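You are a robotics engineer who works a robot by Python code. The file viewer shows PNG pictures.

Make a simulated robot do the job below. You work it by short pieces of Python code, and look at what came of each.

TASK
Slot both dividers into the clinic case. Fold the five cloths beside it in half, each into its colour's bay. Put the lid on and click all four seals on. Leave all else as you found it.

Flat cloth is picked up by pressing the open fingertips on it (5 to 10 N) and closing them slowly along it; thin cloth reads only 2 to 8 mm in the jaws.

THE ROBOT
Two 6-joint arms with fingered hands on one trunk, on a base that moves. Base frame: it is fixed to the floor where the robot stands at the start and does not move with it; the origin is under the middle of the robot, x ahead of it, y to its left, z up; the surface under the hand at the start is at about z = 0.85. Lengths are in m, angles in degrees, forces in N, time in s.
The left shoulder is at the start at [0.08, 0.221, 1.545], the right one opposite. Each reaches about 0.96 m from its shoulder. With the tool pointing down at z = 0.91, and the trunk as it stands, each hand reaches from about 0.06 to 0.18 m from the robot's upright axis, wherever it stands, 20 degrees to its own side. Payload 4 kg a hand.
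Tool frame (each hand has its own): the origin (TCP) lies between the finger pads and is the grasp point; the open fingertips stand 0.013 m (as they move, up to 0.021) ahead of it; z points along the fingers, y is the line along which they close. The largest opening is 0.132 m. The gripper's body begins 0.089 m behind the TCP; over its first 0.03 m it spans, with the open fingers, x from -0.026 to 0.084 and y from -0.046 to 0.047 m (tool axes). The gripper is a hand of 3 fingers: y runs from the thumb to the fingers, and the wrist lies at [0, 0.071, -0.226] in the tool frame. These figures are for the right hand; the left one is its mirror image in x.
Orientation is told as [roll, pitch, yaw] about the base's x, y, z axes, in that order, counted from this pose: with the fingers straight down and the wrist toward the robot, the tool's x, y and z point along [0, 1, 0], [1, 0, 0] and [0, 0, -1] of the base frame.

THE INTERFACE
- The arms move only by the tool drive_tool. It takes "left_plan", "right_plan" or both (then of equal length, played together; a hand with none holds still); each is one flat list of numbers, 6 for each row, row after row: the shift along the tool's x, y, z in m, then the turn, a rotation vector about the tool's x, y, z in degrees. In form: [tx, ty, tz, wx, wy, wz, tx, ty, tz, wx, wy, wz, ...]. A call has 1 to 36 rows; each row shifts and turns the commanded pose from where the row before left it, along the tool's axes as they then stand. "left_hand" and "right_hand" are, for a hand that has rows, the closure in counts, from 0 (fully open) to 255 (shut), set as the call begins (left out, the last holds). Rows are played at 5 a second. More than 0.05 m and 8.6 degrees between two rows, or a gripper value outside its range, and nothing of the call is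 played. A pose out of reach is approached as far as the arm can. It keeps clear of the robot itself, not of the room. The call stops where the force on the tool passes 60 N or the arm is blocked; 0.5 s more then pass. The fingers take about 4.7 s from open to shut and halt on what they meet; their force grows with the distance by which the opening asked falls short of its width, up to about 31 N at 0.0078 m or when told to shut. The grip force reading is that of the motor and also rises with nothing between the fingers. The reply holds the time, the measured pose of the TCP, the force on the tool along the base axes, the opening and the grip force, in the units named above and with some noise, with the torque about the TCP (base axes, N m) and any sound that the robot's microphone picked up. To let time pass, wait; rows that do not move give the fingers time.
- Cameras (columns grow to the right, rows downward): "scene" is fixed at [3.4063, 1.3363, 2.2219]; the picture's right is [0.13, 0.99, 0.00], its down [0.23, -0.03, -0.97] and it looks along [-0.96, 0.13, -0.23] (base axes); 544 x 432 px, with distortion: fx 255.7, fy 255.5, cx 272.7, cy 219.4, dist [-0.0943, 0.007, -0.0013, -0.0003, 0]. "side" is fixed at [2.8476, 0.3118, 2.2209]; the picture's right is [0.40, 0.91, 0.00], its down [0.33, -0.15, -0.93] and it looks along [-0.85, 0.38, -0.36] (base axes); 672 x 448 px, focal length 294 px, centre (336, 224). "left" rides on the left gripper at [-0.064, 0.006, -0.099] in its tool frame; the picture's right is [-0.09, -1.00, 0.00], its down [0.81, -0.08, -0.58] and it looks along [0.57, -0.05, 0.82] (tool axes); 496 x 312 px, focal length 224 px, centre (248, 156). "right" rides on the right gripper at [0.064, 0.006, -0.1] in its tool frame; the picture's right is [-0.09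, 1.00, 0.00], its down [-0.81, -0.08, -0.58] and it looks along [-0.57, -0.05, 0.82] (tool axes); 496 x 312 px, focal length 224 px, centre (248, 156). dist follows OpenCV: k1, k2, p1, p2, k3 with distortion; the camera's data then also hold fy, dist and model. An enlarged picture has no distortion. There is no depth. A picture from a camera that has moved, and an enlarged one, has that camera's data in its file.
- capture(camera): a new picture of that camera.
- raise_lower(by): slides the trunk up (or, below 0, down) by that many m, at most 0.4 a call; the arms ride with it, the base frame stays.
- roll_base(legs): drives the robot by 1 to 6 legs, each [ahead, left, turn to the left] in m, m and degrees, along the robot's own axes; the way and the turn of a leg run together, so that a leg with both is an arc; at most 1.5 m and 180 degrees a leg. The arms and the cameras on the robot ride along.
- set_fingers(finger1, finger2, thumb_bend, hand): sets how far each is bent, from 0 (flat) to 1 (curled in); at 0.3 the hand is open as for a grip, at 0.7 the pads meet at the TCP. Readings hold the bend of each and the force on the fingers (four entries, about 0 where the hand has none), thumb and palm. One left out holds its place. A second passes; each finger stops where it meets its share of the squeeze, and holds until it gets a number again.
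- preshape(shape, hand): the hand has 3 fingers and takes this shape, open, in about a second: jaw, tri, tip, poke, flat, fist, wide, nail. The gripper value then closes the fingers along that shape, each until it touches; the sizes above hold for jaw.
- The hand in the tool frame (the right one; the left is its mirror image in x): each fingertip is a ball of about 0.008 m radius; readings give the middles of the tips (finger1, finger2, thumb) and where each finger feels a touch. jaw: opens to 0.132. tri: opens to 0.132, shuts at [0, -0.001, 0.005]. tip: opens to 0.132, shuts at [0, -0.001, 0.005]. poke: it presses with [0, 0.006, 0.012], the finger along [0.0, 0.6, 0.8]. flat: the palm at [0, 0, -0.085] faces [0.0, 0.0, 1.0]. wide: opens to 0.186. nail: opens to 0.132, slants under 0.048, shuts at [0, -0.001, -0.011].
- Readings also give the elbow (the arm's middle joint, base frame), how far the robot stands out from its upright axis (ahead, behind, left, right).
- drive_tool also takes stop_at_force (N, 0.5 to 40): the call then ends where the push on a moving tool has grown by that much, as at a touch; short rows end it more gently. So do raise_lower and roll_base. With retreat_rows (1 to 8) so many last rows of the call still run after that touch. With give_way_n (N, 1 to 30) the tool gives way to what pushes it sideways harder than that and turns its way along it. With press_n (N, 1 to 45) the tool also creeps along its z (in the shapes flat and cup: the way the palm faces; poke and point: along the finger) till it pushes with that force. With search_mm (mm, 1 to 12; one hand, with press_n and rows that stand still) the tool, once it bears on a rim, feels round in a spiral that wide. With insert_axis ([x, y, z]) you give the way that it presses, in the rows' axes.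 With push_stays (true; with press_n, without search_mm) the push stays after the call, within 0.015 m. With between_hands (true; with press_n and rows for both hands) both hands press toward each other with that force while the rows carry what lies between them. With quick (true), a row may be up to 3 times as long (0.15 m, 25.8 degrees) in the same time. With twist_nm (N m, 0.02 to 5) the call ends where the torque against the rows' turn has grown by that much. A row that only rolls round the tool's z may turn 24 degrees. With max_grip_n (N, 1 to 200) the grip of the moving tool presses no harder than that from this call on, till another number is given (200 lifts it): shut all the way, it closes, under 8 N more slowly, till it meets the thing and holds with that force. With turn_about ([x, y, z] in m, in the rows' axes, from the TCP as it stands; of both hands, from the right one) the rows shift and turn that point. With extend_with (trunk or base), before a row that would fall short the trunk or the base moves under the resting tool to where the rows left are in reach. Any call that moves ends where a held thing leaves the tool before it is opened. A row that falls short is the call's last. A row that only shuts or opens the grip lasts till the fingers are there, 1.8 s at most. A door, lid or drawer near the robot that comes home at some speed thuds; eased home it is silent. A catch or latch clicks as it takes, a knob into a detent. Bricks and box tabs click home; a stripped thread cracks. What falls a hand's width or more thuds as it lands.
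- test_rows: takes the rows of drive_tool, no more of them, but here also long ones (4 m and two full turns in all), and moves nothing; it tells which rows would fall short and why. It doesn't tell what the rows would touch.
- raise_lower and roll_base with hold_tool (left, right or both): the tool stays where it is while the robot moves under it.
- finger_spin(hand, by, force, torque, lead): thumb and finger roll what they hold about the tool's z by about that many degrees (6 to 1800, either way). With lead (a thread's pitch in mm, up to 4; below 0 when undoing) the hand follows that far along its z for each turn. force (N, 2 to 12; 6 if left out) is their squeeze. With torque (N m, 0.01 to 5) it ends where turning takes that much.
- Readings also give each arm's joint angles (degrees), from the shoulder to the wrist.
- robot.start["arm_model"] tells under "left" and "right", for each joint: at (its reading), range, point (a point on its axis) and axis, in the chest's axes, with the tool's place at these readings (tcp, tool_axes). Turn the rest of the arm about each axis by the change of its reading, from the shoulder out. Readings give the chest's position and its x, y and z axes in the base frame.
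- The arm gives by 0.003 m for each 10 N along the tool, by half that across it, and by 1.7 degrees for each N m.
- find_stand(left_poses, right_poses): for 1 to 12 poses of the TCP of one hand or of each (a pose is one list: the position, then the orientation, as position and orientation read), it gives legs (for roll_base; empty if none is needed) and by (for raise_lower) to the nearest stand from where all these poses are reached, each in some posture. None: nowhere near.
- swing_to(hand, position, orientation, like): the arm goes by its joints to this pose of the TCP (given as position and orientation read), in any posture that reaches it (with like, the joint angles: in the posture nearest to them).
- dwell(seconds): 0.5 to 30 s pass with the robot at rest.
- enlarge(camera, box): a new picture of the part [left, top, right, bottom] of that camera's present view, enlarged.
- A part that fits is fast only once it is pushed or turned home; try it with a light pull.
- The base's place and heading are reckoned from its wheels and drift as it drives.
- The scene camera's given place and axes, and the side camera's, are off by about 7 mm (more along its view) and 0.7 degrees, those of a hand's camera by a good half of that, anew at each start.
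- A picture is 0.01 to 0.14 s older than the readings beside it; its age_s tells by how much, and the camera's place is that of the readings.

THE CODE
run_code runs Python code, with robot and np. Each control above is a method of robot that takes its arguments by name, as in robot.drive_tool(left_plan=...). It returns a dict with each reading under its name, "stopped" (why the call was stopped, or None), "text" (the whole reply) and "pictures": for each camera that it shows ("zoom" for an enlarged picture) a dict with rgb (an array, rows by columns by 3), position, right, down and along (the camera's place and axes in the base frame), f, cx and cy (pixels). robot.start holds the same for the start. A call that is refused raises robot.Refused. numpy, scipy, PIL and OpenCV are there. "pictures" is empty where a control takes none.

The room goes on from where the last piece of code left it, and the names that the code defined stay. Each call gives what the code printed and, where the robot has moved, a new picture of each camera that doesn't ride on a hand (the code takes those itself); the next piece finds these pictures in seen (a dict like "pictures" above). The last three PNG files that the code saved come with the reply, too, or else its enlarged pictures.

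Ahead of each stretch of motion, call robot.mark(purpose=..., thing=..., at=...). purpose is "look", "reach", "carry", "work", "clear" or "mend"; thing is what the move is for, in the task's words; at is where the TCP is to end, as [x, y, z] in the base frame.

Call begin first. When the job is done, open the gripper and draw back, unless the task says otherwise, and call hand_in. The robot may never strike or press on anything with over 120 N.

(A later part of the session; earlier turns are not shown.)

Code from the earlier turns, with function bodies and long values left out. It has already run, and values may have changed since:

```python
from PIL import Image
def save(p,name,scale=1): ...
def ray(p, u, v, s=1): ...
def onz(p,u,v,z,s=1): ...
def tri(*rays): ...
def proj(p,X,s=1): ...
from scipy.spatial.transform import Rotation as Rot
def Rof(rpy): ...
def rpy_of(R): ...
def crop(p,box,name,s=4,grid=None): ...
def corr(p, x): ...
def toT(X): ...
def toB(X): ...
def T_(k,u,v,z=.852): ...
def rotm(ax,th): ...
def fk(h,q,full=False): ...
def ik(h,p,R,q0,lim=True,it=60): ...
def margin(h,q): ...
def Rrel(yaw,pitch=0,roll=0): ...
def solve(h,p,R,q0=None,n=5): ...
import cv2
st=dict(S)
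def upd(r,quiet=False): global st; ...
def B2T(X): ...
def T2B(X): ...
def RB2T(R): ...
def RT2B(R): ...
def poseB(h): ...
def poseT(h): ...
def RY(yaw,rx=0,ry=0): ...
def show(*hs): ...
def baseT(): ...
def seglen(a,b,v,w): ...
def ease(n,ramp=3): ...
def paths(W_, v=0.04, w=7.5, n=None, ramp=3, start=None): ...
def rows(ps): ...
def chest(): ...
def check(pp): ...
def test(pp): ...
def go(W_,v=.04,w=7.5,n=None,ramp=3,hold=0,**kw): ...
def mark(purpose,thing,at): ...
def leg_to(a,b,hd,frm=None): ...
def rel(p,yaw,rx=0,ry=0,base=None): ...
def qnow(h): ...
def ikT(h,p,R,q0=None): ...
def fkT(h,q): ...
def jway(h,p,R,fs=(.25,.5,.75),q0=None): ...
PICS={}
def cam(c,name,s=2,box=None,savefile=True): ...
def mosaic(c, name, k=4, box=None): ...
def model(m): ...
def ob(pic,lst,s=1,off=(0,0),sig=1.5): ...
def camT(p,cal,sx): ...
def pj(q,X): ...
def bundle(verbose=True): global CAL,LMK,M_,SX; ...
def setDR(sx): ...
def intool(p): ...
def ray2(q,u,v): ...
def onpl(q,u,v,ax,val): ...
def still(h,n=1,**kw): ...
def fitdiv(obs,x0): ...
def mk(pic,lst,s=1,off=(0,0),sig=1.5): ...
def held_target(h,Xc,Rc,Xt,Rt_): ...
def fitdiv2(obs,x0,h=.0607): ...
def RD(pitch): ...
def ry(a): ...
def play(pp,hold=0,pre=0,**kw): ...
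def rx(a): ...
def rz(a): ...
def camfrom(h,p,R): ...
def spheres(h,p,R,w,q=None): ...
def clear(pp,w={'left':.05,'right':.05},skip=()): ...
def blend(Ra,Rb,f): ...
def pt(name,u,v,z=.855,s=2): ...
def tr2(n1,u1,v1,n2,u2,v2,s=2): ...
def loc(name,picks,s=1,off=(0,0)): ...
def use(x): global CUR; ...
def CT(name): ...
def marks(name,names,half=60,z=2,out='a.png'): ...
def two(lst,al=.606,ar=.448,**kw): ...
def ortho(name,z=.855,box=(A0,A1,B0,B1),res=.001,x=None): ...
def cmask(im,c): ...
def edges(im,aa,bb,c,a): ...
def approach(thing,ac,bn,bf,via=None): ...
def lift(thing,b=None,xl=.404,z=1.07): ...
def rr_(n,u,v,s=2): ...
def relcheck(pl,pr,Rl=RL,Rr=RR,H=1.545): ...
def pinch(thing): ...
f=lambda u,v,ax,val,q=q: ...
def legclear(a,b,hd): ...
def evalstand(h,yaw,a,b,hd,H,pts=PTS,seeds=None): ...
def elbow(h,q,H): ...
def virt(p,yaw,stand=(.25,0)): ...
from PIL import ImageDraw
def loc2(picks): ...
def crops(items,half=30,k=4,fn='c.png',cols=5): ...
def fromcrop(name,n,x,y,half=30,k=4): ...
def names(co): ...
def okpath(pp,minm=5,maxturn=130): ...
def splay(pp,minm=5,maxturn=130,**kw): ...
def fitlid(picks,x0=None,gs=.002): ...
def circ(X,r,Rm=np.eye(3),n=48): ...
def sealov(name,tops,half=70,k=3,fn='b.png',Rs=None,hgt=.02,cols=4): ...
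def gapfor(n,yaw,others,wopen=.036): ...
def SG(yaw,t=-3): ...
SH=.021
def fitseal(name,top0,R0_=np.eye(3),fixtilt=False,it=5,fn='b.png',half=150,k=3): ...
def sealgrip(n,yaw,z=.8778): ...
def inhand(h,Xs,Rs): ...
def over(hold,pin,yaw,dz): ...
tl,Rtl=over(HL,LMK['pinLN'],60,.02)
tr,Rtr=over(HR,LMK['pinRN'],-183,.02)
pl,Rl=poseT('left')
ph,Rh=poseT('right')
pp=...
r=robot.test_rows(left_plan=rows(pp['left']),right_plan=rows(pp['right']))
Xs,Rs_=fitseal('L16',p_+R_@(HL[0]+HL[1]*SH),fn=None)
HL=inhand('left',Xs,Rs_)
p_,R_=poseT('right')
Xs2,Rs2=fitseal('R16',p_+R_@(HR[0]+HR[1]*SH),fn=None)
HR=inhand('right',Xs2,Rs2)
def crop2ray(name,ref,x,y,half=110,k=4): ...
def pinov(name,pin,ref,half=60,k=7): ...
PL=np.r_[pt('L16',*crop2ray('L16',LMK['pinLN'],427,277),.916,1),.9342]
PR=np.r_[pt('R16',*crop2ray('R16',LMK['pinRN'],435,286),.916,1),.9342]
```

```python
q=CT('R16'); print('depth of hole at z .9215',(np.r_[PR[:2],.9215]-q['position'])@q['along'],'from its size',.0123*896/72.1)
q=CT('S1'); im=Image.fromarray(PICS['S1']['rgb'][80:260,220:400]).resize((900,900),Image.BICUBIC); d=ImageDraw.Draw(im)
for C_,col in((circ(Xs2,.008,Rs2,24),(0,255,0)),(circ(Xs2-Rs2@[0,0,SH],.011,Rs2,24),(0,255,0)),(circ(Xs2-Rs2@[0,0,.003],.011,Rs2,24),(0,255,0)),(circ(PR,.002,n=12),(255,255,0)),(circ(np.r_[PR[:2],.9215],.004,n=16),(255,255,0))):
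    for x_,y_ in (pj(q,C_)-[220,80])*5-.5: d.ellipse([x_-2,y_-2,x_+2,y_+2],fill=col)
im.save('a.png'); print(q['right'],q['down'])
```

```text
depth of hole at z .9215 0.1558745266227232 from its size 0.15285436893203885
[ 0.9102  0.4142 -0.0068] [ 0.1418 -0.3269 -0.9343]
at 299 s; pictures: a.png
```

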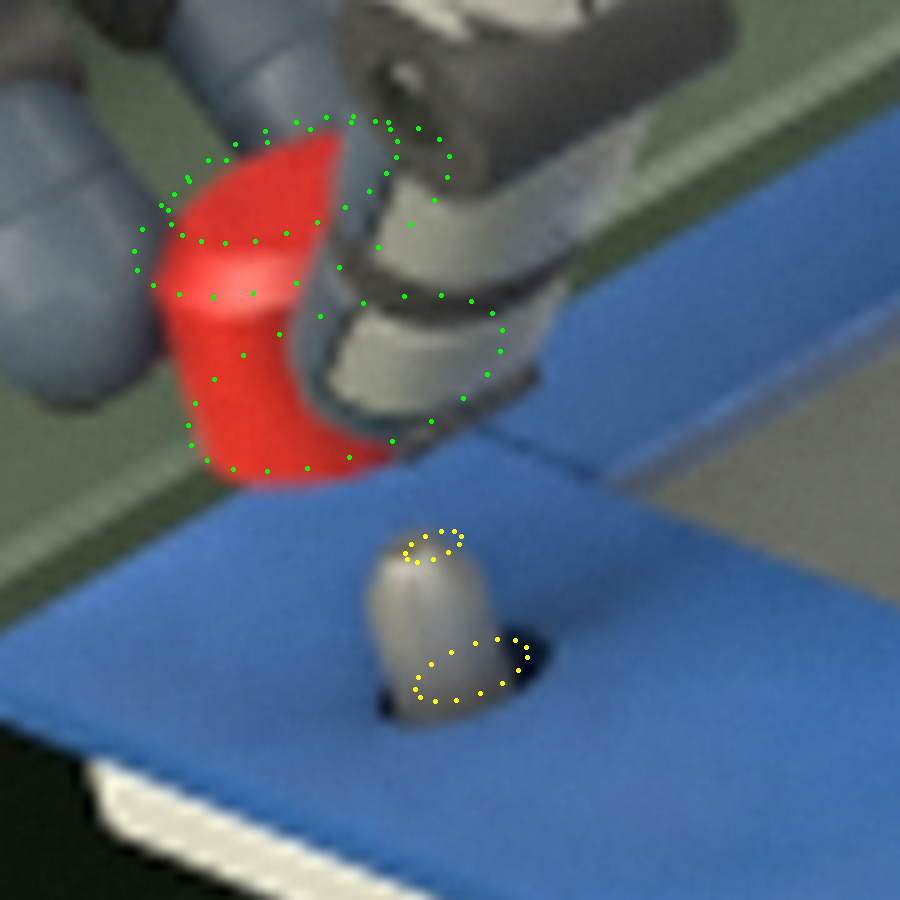

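```python
def sideov(camn,Xs,Rs,pin,name='S5',w=18):
    base=cam(camn,'tmp',savefile=False); u,v=pj(CT('tmp'),np.array(pin)+[0,0,.012]); u,v=int(u),int(v)
    cam(camn,name,box=[u-w,v-w*2//3,u+w,v+w*2//3] if camn=='side' else [u-w,v-int(w*.8),u+w,v+int(w*.8)],savefile=False)
    q=CT(name); u,v=pj(q,np.array(pin)+[0,0,.012]); half=75; k=5
    M=np.array([[k,0,k*(half-u+.5)-.5],[0,k,k*(half-v+.5)-.5]]); im=Image.fromarray(cv2.warpAffine(PICS[name]['rgb'],M,(2*half*k,2*half*k),flags=cv2.INTER_CUBIC)); d=ImageDraw.Draw(im)
    for C_,col in((circ(Xs,.008,Rs,24),(0,255,0)),(circ(Xs-Rs@[0,0,SH],.011,Rs,24),(0,255,0)),(circ(Xs-Rs@[0,0,.003],.011,Rs,24),(0,255,0)),(circ(pin,.002,n=12),(255,255,0)),(circ(np.r_[pin[:2],.9215],.004,n=16),(255,255,0))):
        for x_,y_ in (pj(q,C_)-[u,v]+half)*k-.5: d.ellipse([x_-1.5,y_-1.5,x_+1.5,y_+1.5],fill=col)
    print(camn,'px/mm %.1f'%(k*q['f']/((pin-q['position'])@q['along'])/1000),'right',q['right'].round(2),'down',q['down'].round(2)); return np.array(im)
Image.fromarray(np.hstack([sideov('side',Xs,Rs_,PL),sideov('scene',Xs,Rs_,PL)])).save('a.png')
Image.fromarray(np.hstack([sideov('scene',Xs2,Rs2,PR)])).save('b.png')
```

```text
side px/mm 9.6 right [ 0.91  0.41 -0.01] down [ 0.14 -0.33 -0.93]
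scene px/mm 5.3 right [ 0.76  0.65 -0.  ] down [ 0.14 -0.17 -0.98]
scene px/mm 5.9 right [ 0.76  0.65 -0.  ] down [ 0.14 -0.17 -0.98]
at 299 s; pictures: a.png, b.png
```

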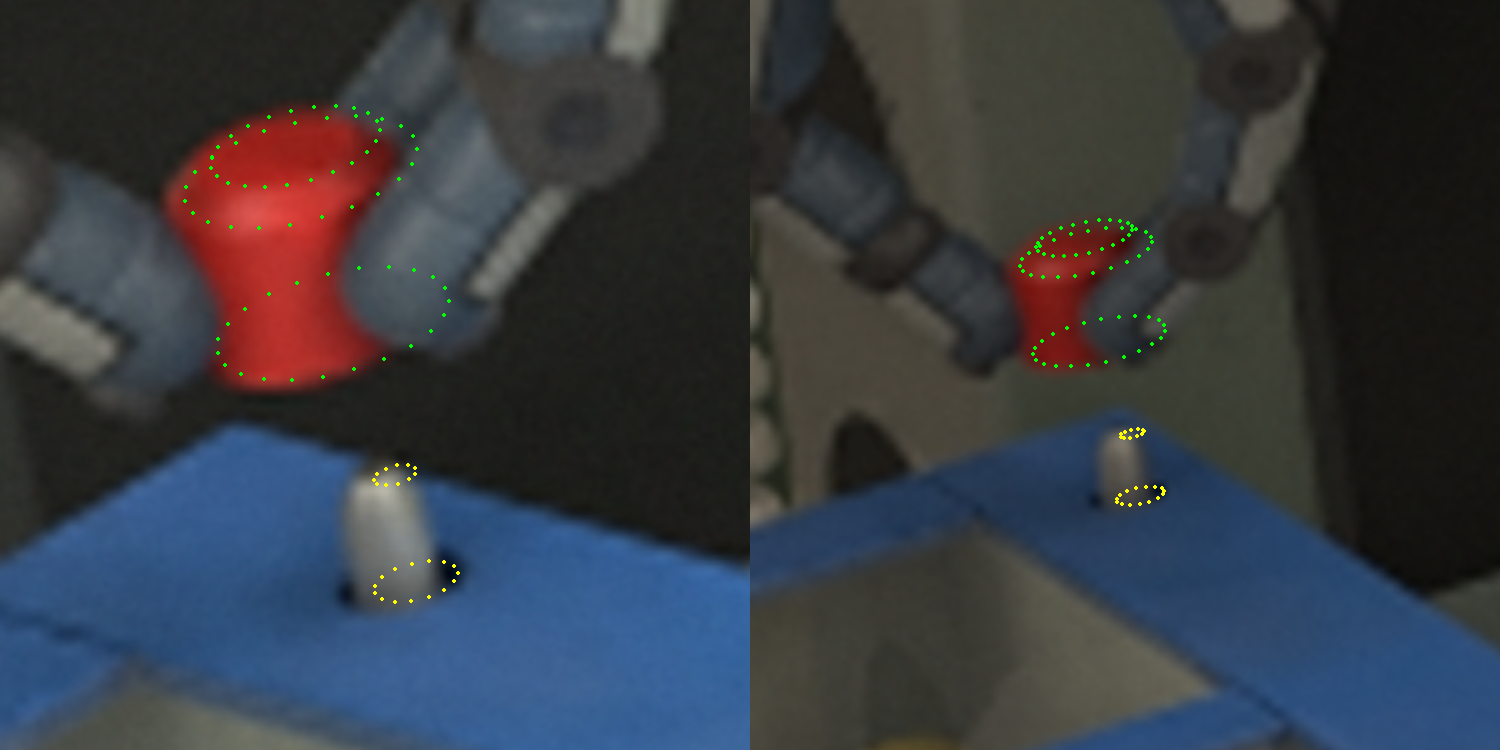

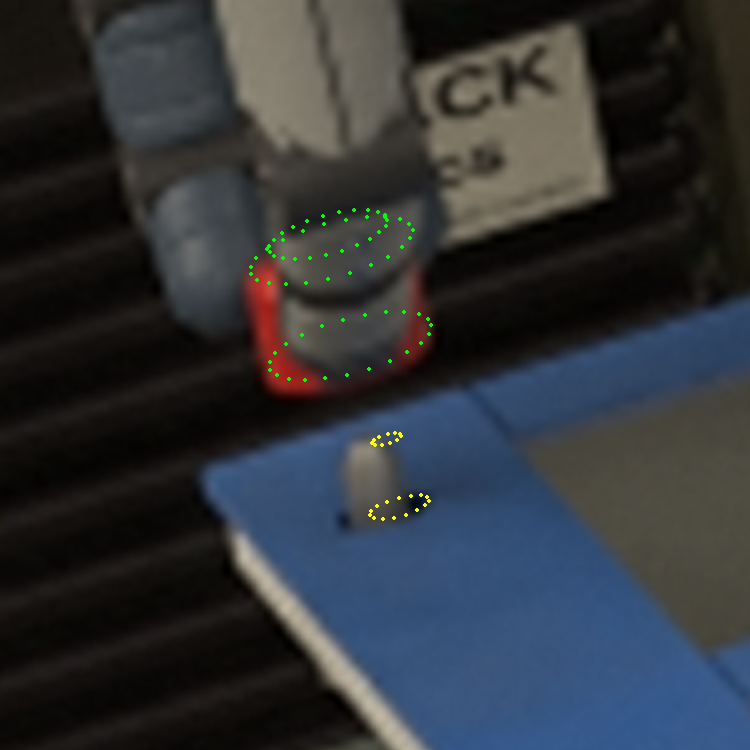

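```python
def upright(h,hold,bottom):
    p,R=poseT(h); b_,u_=hold; w_=R@u_; ax=np.cross(w_,[0,0,1]); R_=Rot.from_rotvec(ax).as_matrix()@R
    return np.array(bottom)-R_@b_,R_
bl=Xs-Rs_@[0,0,SH]+[-.0001,.0034,0]; br=Xs2-Rs2@[0,0,SH]+[0,-.001,0]
pp=paths({'left':[upright('left',HL,bl-[0,0,.012]),upright('left',HL,bl-[0,0,.0345])],'right':[upright('right',HR,br-[0,0,.011]),upright('right',HR,br-[0,0,.032])]},v=.0035,ramp=1)
mark('work','seals (push onto the near pins)',pp['right'][-1][0])
splay(pp,maxturn=5,stop_at_force=8)
def look2(p1,p2,w=18):
    T=[]
    for pin in(p1,p2):
        cam('side','tmp',savefile=False); u,v=pj(CT('tmp'),np.array(pin)+[0,0,.004]); u,v=int(u),int(v)
        z_=cam('side','tmp',box=[u-9,v-7,u+9,v+5],savefile=False); T.append(z_['rgb'])
    Image.fromarray(np.hstack(T)).save('a.png')
look2(LMK['pinRN'],LMK['pinLN'])
```

```text
left 10 rows; margin 31.8 err 0.0001 dq 1 turn 0.6 [-75.  -4.  99.  25. -70. 132.]
right 10 rows; margin 19.5 err 0.0001 dq 1 turn 2.2 [ 88.  19.  71.  36. -87.  94.]
t 302.2 stopped: stopped in row 10 (left hand): the force on the tool changed by as much as was asked; the commanded pose now lies on the row's line, as far along as the tool got
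  | left joints allow a turn about the tool's z of: [70.0, -30.0]
  | right joints allow a turn about the tool's z of: [70.0, -60.0]
  | stopped in row 10 (left hand): the force on the tool changed by as much as was asked; the commanded pose now lies on the row's line, as far along as the tool got
left [ 0.415  -0.1858  0.9373] [-1.2 -4.8 60.3] F [2.  0.3 3.2] M [-0.09  0.19 -0.01] w 0.0147 g 31.2 ff [17.7, 14.8, 0.0, 0.1, 28.6, 0.1] q [-75.5, -3.5, 0.0, 99.8, 24.3, -70.4, 132.7]
right [ 0.4191 -0.7385  0.9439] [ -0.2  -3.4 176.9] F [0.1 2.6 2.7] M [0.01 0.06 0.  ] w 0.0145 g 31.2 ff [13.5, 18.6, 0.0, 0.0, 29.3, 0.0] q [87.9, 19.6, 0.0, 71.6, 36.6, -88.3, 94.7]
at 302 s; pictures: scene, side, a.png
```

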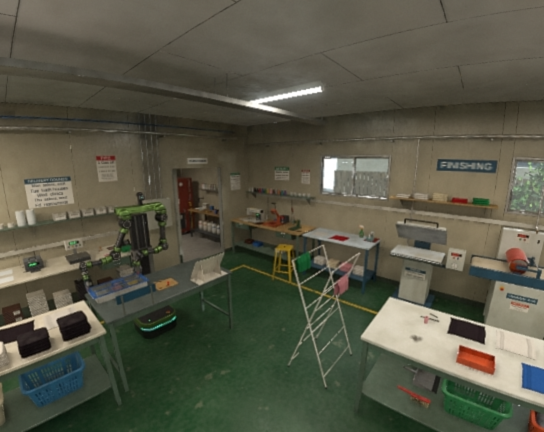

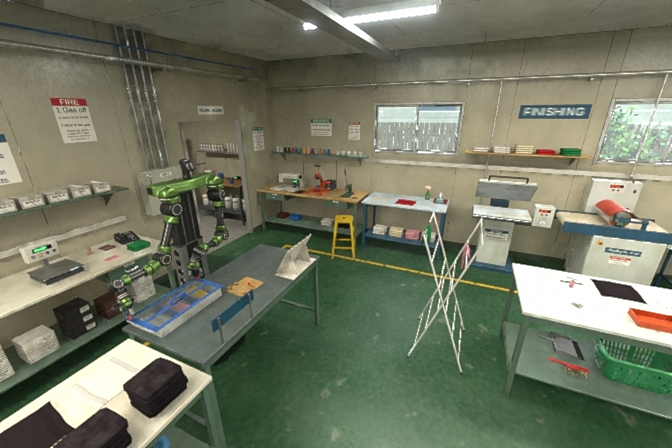

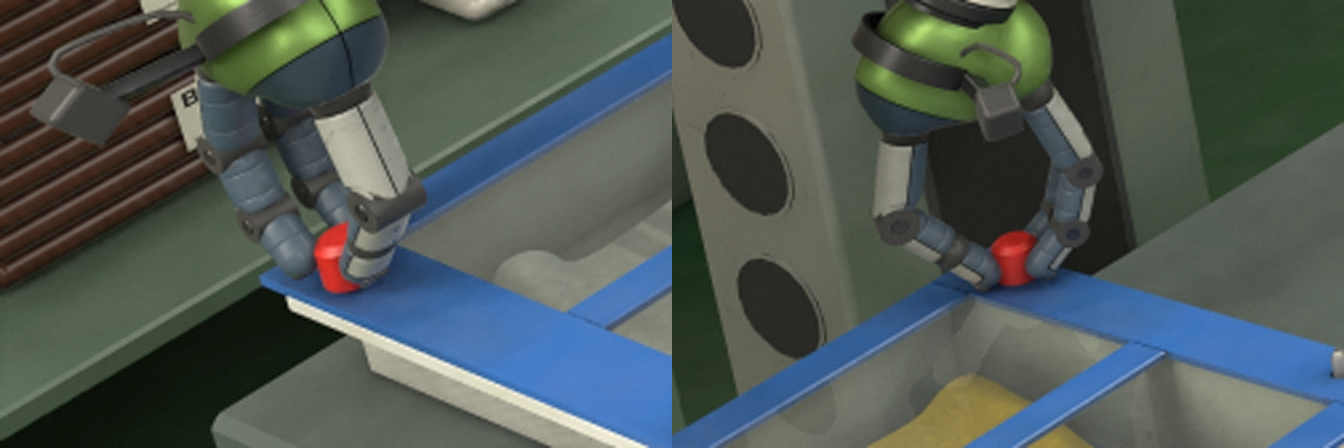

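```python
r=still('right',6,press_n=20); print(st['right_fingertips']); print({k:v for k,v in r.items() if 'sound' in k or 'heard' in k})
mosaic('right','R16',box=(124,78,372,234),k=4); p_,R_=poseT('right'); Xs2,Rs2=fitseal('R16',p_+R_@(HR[0]+HR[1]*SH),fn='b.png'); print(inhand('right',Xs2,Rs2))
look2(LMK['pinRN'],LMK['pinLN'])
```

```text
t 303.5 stopped: None
  | right joints allow a turn about the tool's z of: [70.0, -70.0]
right [ 0.4196 -0.7389  0.942 ] [  0.1  -3.2 176.9] F [ 2.4  3.8 19.2] M [ 0.05  0.16 -0.02] w 0.0163 g 31.2 ff [16.5, 20.8, 0.1, 0.0, 36.8, 0.1] q [87.9, 19.8, 0.0, 70.8, 36.7, -87.5, 94.3]
[[0.0119, 0.0115, 0.0043], [-0.0128, 0.0146, 0.004], [-0.0002, -0.0129, 0.0023]]
{}
R16 top [ 0.4156 -0.7387  0.9472] axis tilt a,b (deg) [-0.8 -1. ] bottom [ 0.4159 -0.7383  0.9262] n 80 med res 0.22
(array([-0.0004,  0.0028,  0.016 ]), array([ 0.0195,  0.0685, -0.9975]))
at 304 s; pictures: scene, side, b.png, a.png
```

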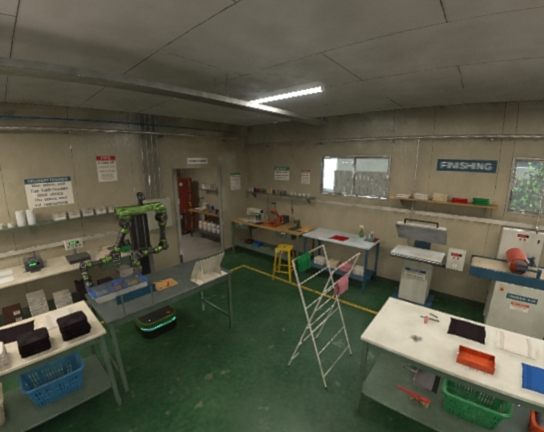

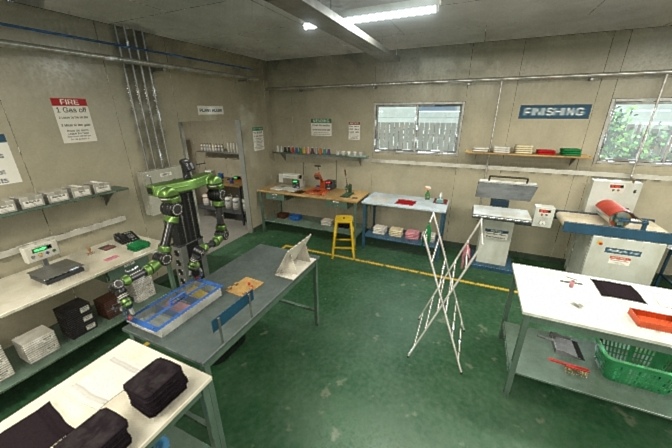

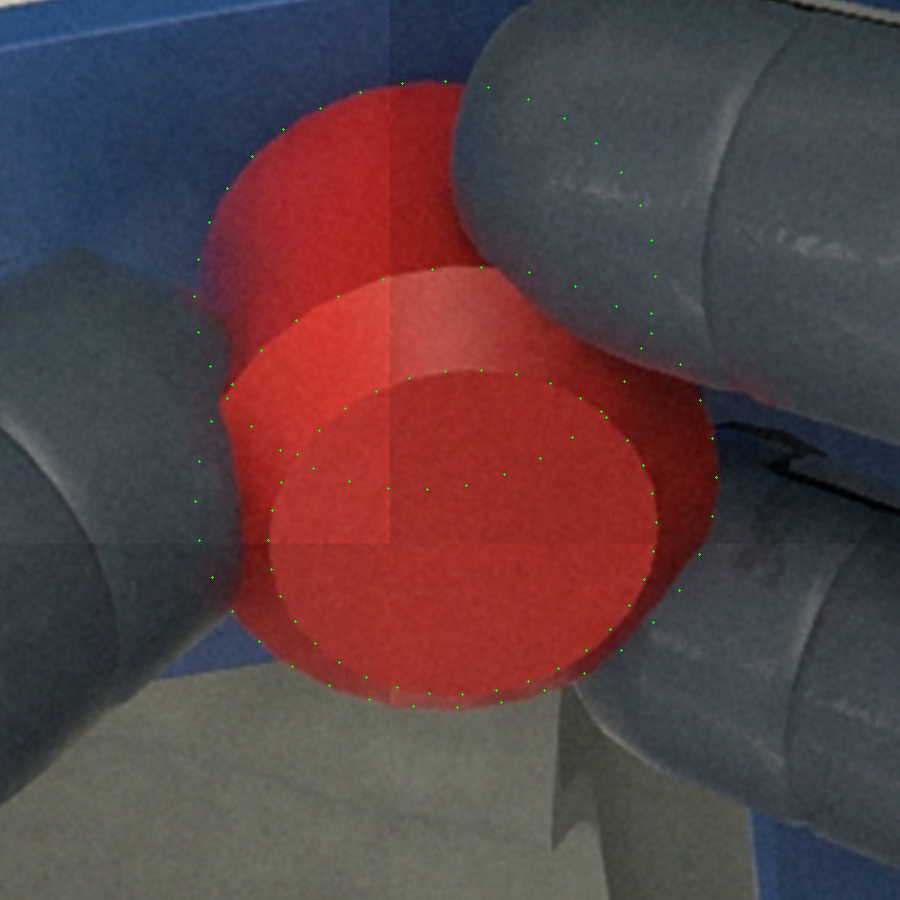

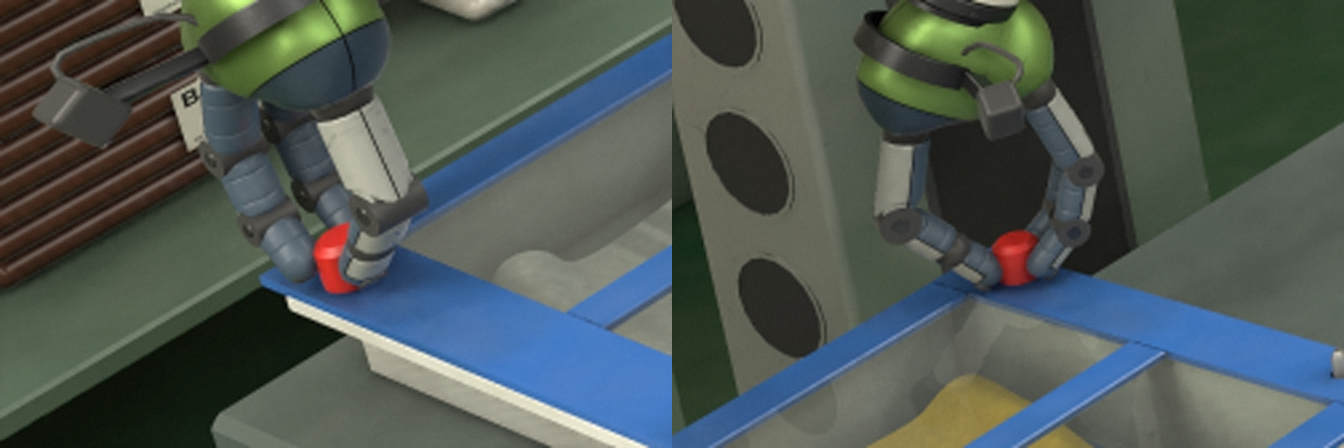

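```python
def gapov(camn,pin,w=18,zs=(.9215,),half=50,k=8):
    cam(camn,'tmp',savefile=False); u,v=pj(CT('tmp'),np.array(pin)); u,v=int(u),int(v)
    cam(camn,'S5',box=[u-w,v-w*2//3,u+w,v+w*2//3] if camn=='side' else [u-w,v-int(w*.8),u+w,v+int(w*.8)],savefile=False)
    q=CT('S5'); u,v=pj(q,np.array(pin)-[0,0,.004])
    M=np.array([[k,0,k*(half-u+.5)-.5],[0,k,k*(half-v+.5)-.5]]); im=Image.fromarray(cv2.warpAffine(PICS['S5']['rgb'],M,(2*half*k,2*half*k),flags=cv2.INTER_CUBIC)); d=ImageDraw.Draw(im)
    for z in zs:
        for C_ in(circ([pin[0],pin[1],z],.011,n=30),circ([pin[0],pin[1],z+SH],.008,n=20)):
            for x_,y_ in (pj(q,C_)-[u,v]+half)*k-.5: d.ellipse([x_-1.5,y_-1.5,x_+1.5,y_+1.5],fill=(0,255,0))
    d.text((4,4),'px/mm %.1f'%(k*q['f']/((pin-q['position'])@q['along'])/1000),fill=(255,255,0)); return np.array(im)
Image.fromarray(np.hstack([gapov('side',np.array([.4155,-.7368,.9342])),gapov('side',np.array([.4142,-.186,.9342]))])).save('a.png')
print(r['text'])
```

```text
t: 303.5
left_position: [0.4452, 0.1281, 0.9374]
left_orientation: [-1.3, -4.7, 103.6]
left_force: [3.5, -0.6, 1.4]
left_mean force: [3.04, 0.24, 1.95]
left_torque: [-0.19, 0.09, -0.01]
left_width: 0.0147
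left_grasp_force: 31.5
left_shape: jaw
left_bend: [0.69, 0.69, 0.65]
left_finger forces: [17.1, 14.0, 0.1, 0.0, 29.8, 0.1]
left_fingertips: [[-0.0118, 0.0102, 0.0037], [0.0114, 0.0113, 0.0044], [-0.0001, -0.0151, 0.0032]]
left_touch: [[-0.0077, 0.0074, 0.0027], [0.0081, 0.0081, 0.0023], [-0.0008, -0.0096, 0.0022]]
left_joint angles: [-75.6, -3.5, 0.0, 99.7, 24.3, -70.3, 132.7]
left_elbow: [0.138, 0.362, 1.169]
right_position: [0.8277, -0.2724, 0.942]
right_orientation: [0.1, -3.2, -139.9]
right_force: [-0.7, 4.4, 19.2]
right_mean force: [-1.91, 3.51, 13.9]
right_torque: [-0.07, 0.15, -0.02]
right_width: 0.0163
right_grasp_force: 31.2
right_shape: jaw
right_bend: [0.68, 0.66, 0.66]
right_finger forces: [16.5, 20.8, 0.1, 0.0, 36.8, 0.1]
right_fingertips: [[0.0119, 0.0115, 0.0043], [-0.0128, 0.0146, 0.004], [-0.0002, -0.0129, 0.0023]]
right_touch: [[0.0079, 0.0094, 0.0042], [-0.0082, 0.0113, 0.0042], [-0.0002, -0.0085, 0.0025]]
right_joint angles: [87.9, 19.8, 0.0, 70.8, 36.7, -87.5, 94.3]
right_elbow: [0.541, -0.068, 1.205]
right joints allow a turn about the tool's z of: [70.0, -70.0]
trunk travel left (down, up): [-0.798, 0.042]
robot x, y, heading: [0.2172, 0.1548, 42.8]
stands out: [0.29, 0.29, 0.31, 0.82]
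chest position: [0.2174, 0.1552, 1.5454]
chest axes: [[0.7322, 0.6811, -0.0006], [-0.6811, 0.7322, -0.0005], [0.0001, 0.0007, 1.0]]
at 304 s; pictures: a.png
```

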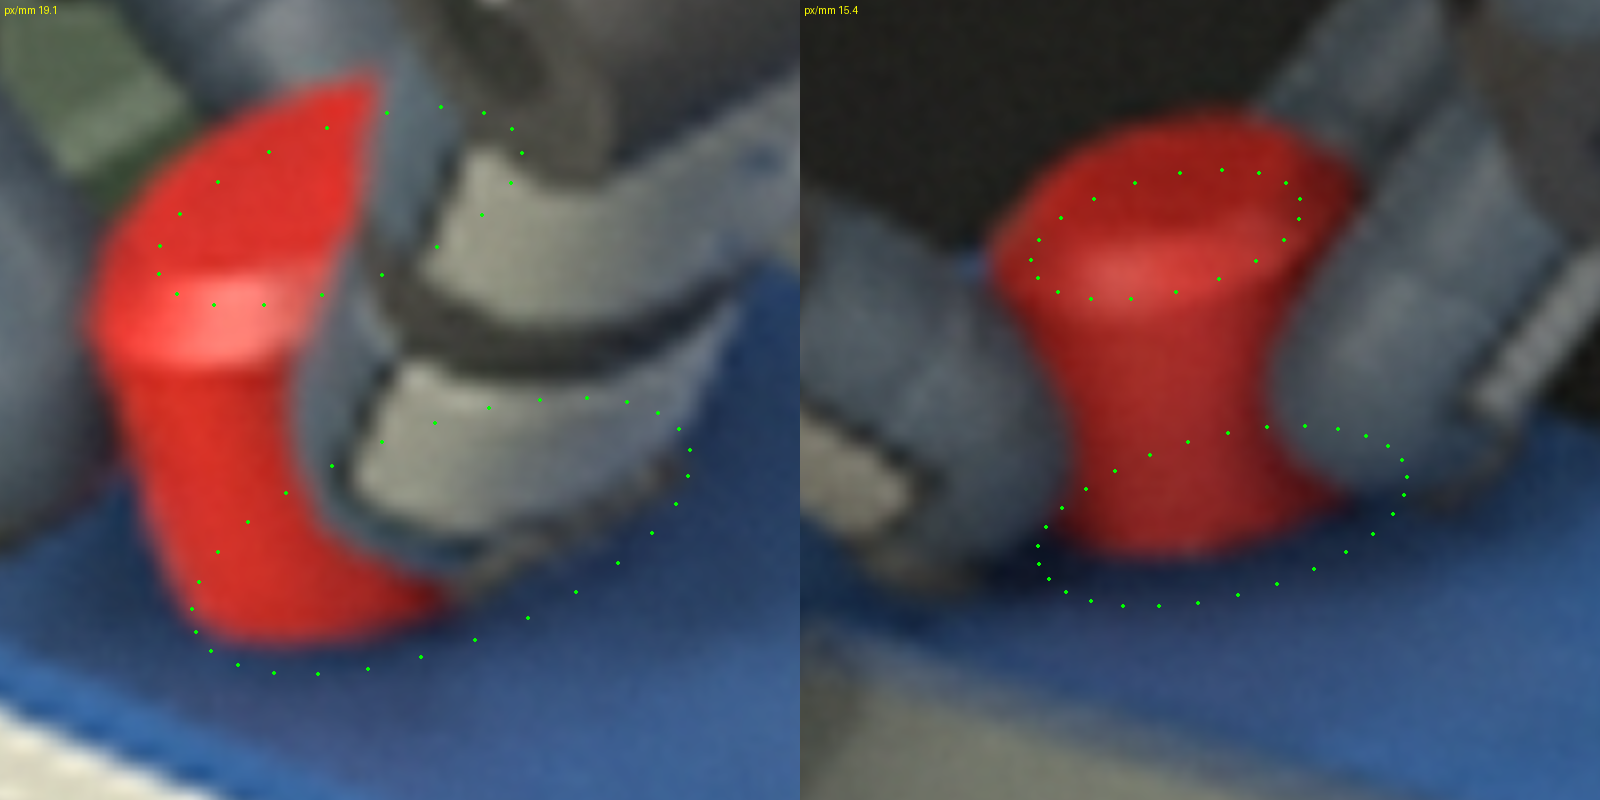

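```python
ph,Rh=poseT('right'); pp=paths({'right':[(ph+[.0002,.0007,0],Rh)]},n=1,ramp=1)
r=play(pp,hold=6,press_n=32); print(st['right_fingertips'],st['right_touch'])
Image.fromarray(np.hstack([gapov('side',np.array([.4155,-.7368,.9342]))])).save('a.png')
```

```text
t 305.1 stopped: None
  | right joints allow a turn about the tool's z of: [70.0, -270.0]
  | heard: snap
right [ 0.4199 -0.7388  0.9398] [  0.3  -3.2 176.9] F [ 4.7  5.8 31.2] M [ 0.06  0.23 -0.04] w 0.018 g 30.9 ff [17.2, 23.8, 0.1, 0.0, 40.4, 0.0] q [87.9, 19.9, 0.0, 70.0, 36.7, -86.9, 93.8]
[[0.0119, 0.0115, 0.0043], [-0.0117, 0.015, 0.0026], [-0.0001, -0.0132, 0.001]] [[0.008, 0.0091, 0.0025], [-0.0088, 0.0117, 0.0031], [-0.0016, -0.0075, 0.0035]]
at 305 s; pictures: scene, side, a.png
```

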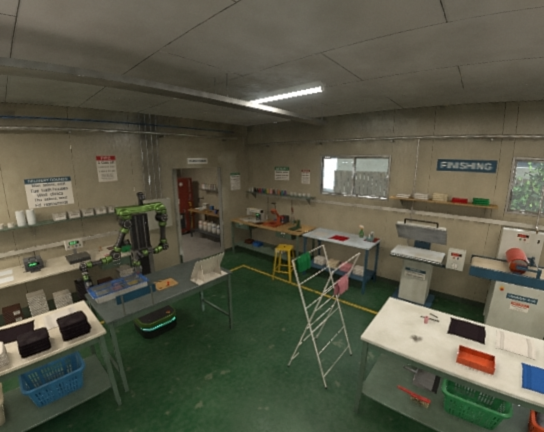

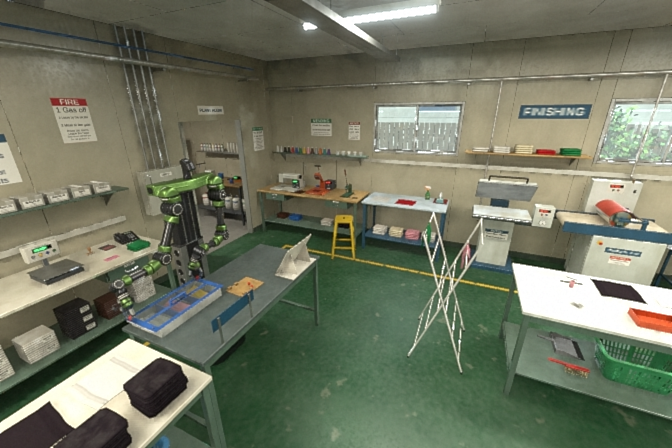

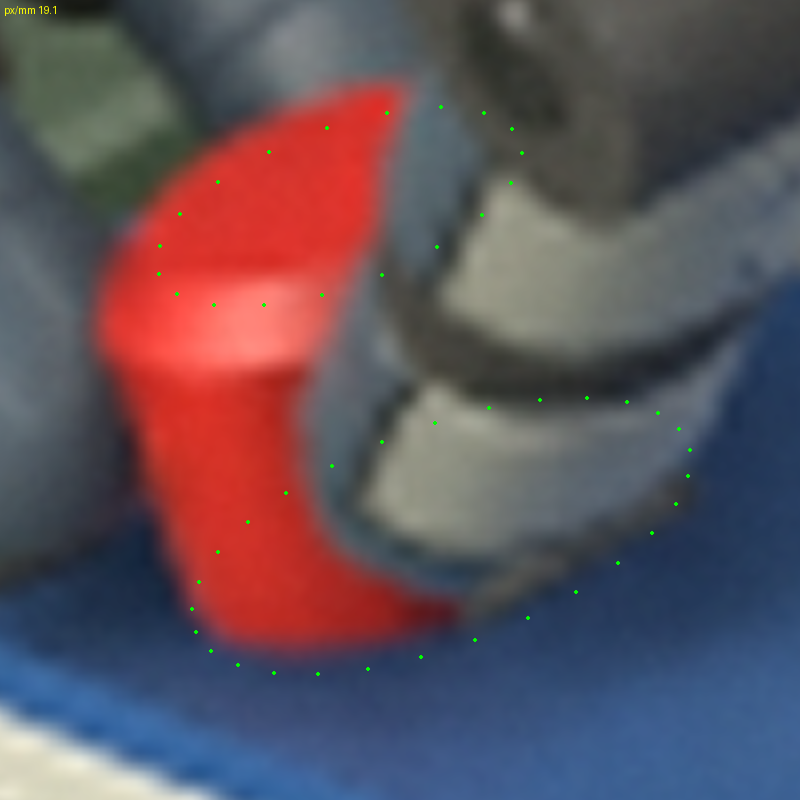

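```python
mark('work','seal (take it higher, to press it home)',poseT('left')[0]+[0,0,.005])
still('left',2,left_hand=205); show('right')
mosaic('left','L16',box=(124,78,372,234),k=4); p_,R_=poseT('left'); Xs,Rs_=fitseal('L16',p_+R_@(HL[0]+HL[1]*SH),fn='b.png'); print(inhand('left',Xs,Rs_))
Image.fromarray(np.hstack([gapov('side',np.array([.4155,-.7368,.9342])),gapov('side',np.array([.4142,-.186,.9342]))])).save('a.png')
```

```text
t 308.2 stopped: None
  | left joints allow a turn about the tool's z of: [70.0, -30.0]
left [ 0.415  -0.1871  0.938 ] [-1.2 -4.8 60.3] F [0.6 1.1 4. ] M [-0.16  0.3  -0.04] w 0.0238 g 0.1 ff [0.0, 0.1, 0.0, 0.0, 3.0, 0.0] q [-75.7, -2.8, 0.0, 99.0, 24.2, -70.5, 132.9]
right [ 0.4198 -0.7387  0.9399] [  0.3  -3.2 176.9] F [ 5.6  4.3 29.6] M [ 0.08  0.23 -0.04] w 0.018 g 31.2 ff [17.5, 22.6, 0.0, 0.1, 40.5, 0.0] q [87.9, 20.0, 0.0, 69.9, 36.7, -86.8, 93.8]
L16 top [ 0.4157 -0.1849  0.9463] axis tilt a,b (deg) [-0.1 -0.3] bottom [ 0.4158 -0.1848  0.9253] n 99 med res 0.23
(array([0.0007, 0.0013, 0.0128]), array([-0.0223,  0.0783, -0.9967]))
at 308 s; pictures: scene, side, b.png, a.png
```

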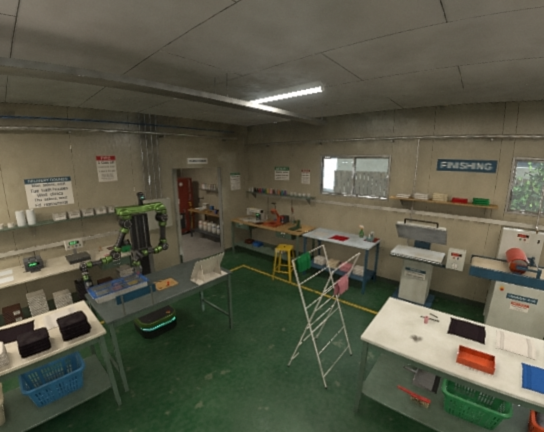

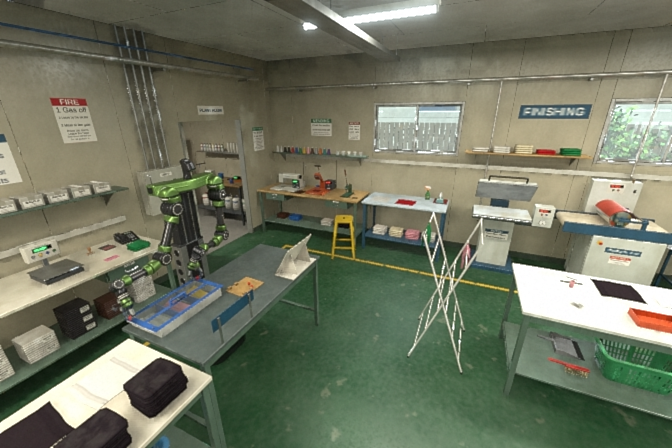

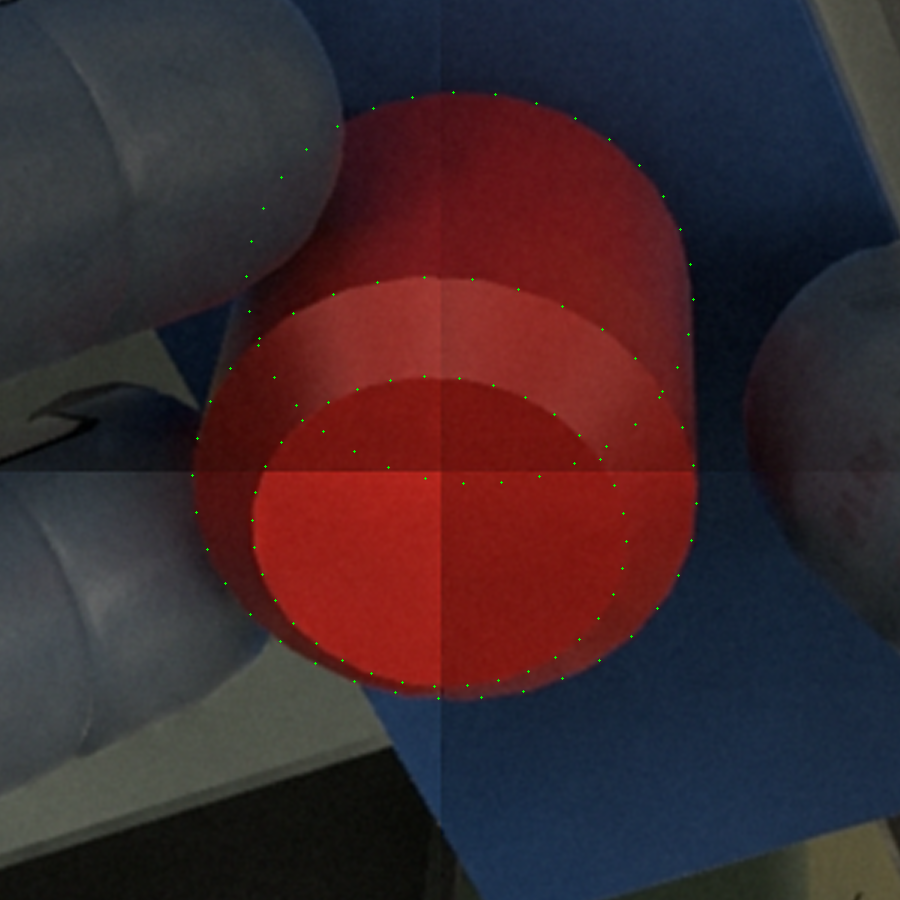

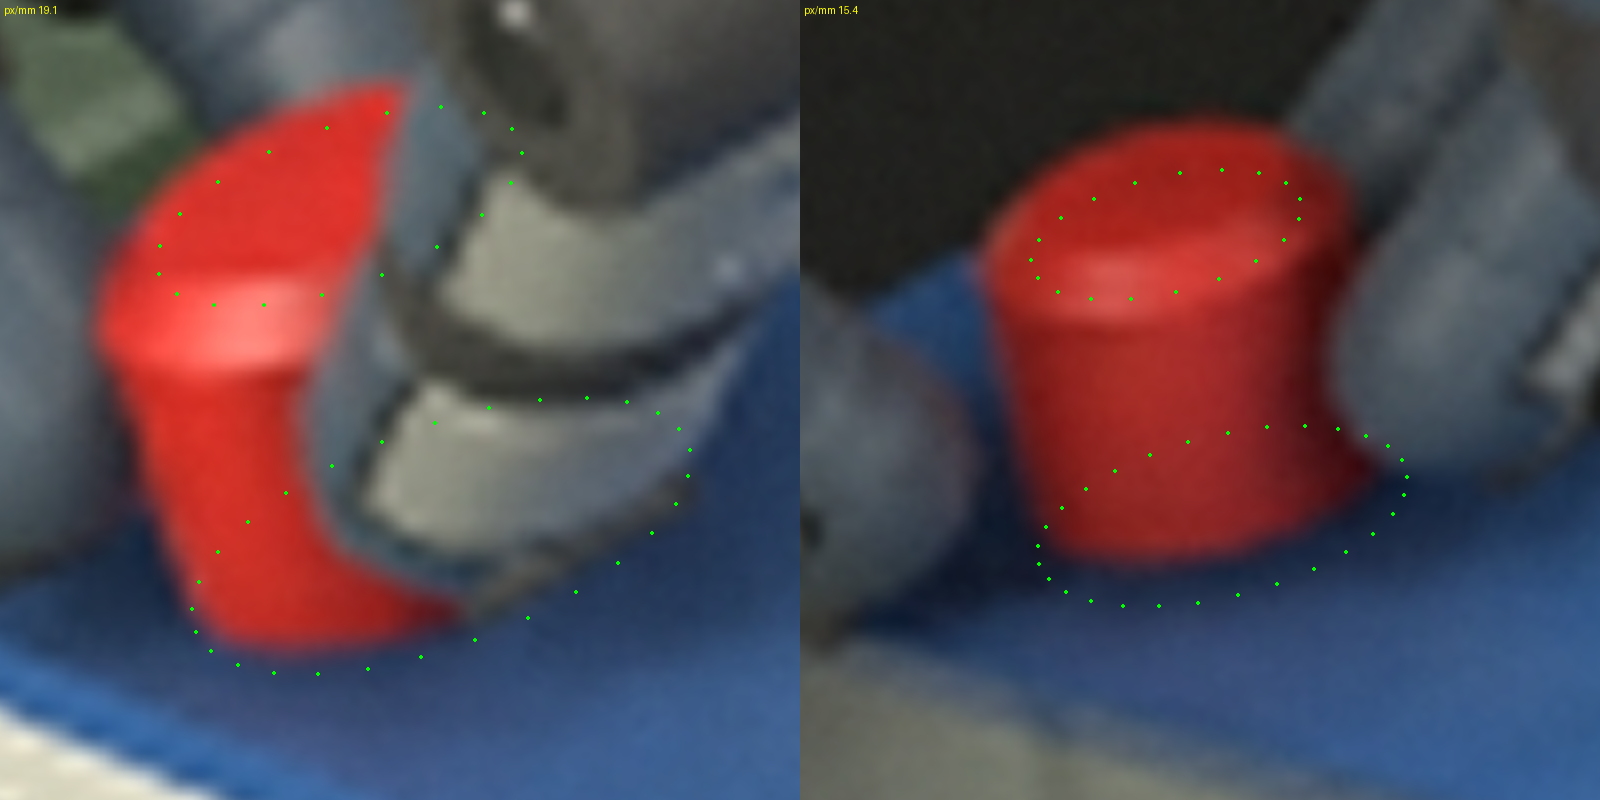

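```python
pl,Rl=poseT('left'); ph,Rh=poseT('right')
Rn=SG(60.3,-3.5); g_=np.r_[Xs[:2],0]-Rn@[.0003,.0016,.0036]; g_[2]=pl[2]+.0060; print(g_-pl)
pp={'left':[(pl,Rl)]+[(g_,Rn)]*5,'right':[(ph-Rh@[0,0,.0135*i/4 if i<4 else .0135],Rh) for i in range(6)]}
mark('work','seals (check with a light pull, press home)',ph+[0,0,.004])
splay(pp,maxturn=5,left_hand=255,hold=1); print(st['right_mean force'],st['left_fingertips'])
mosaic('left','L16',box=(124,78,372,234),k=4); Xs,Rs_=fitseal('L16',Xs,fn='b.png'); HL=inhand('left',Xs,Rs_); print(HL)
Image.fromarray(np.hstack([gapov('side',np.array([.4155,-.7368,.9342])),gapov('side',np.array([.4142,-.186,.9342]))])).save('a.png')
```

```text
[0.0001 0.0004 0.006 ]
left 5 rows; margin 33.1 err 0.0000 dq 3 turn 1.8 [-74.  -3. 100.  27. -72. 132.]
right 5 rows; margin 19.6 err 0.0000 dq 1 turn 0.0 [ 87.  20.  72.  36. -88.  96.]
t 310.6 stopped: None
  | left joints allow a turn about the tool's z of: [70.0, -30.0]
  | right joints allow a turn about the tool's z of: [70.0, -60.0]
left [ 0.4151 -0.1857  0.9428] [-0.2 -3.8 60.2] F [ 1.7 -1.9  0.3] M [-0.13  0.19 -0.03] w 0.0143 g 30.9 ff [15.9, 15.4, 0.0, 0.1, 31.7, 0.0] q [-74.7, -3.6, 0.0, 100.6, 25.9, -71.3, 132.3]
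right [ 0.42   -0.7383  0.9412] [ -0.1  -3.4 176.9] F [1.6 2.7 6.9] M [ 0.02  0.16 -0.01] w 0.0175 g 30.2 ff [17.7, 19.6, 0.0, 0.1, 32.8, 0.1] q [87.8, 19.5, 0.0, 71.3, 36.5, -87.7, 94.5]
[0.13, 2.89, 6.27] [[-0.012, 0.0113, 0.0046], [0.0121, 0.0117, 0.0049], [0.0002, -0.0146, 0.0024]]
L16 top [ 0.4195 -0.1871  0.9558] axis tilt a,b (deg) [ 6.5 -7.9] bottom [ 0.4171 -0.1842  0.9352] n 58 med res 1.45
(array([-0.001 ,  0.0018,  0.0078]), array([-0.1702,  0.0028, -0.9854]))
at 311 s; pictures: scene, side, b.png, a.png
```

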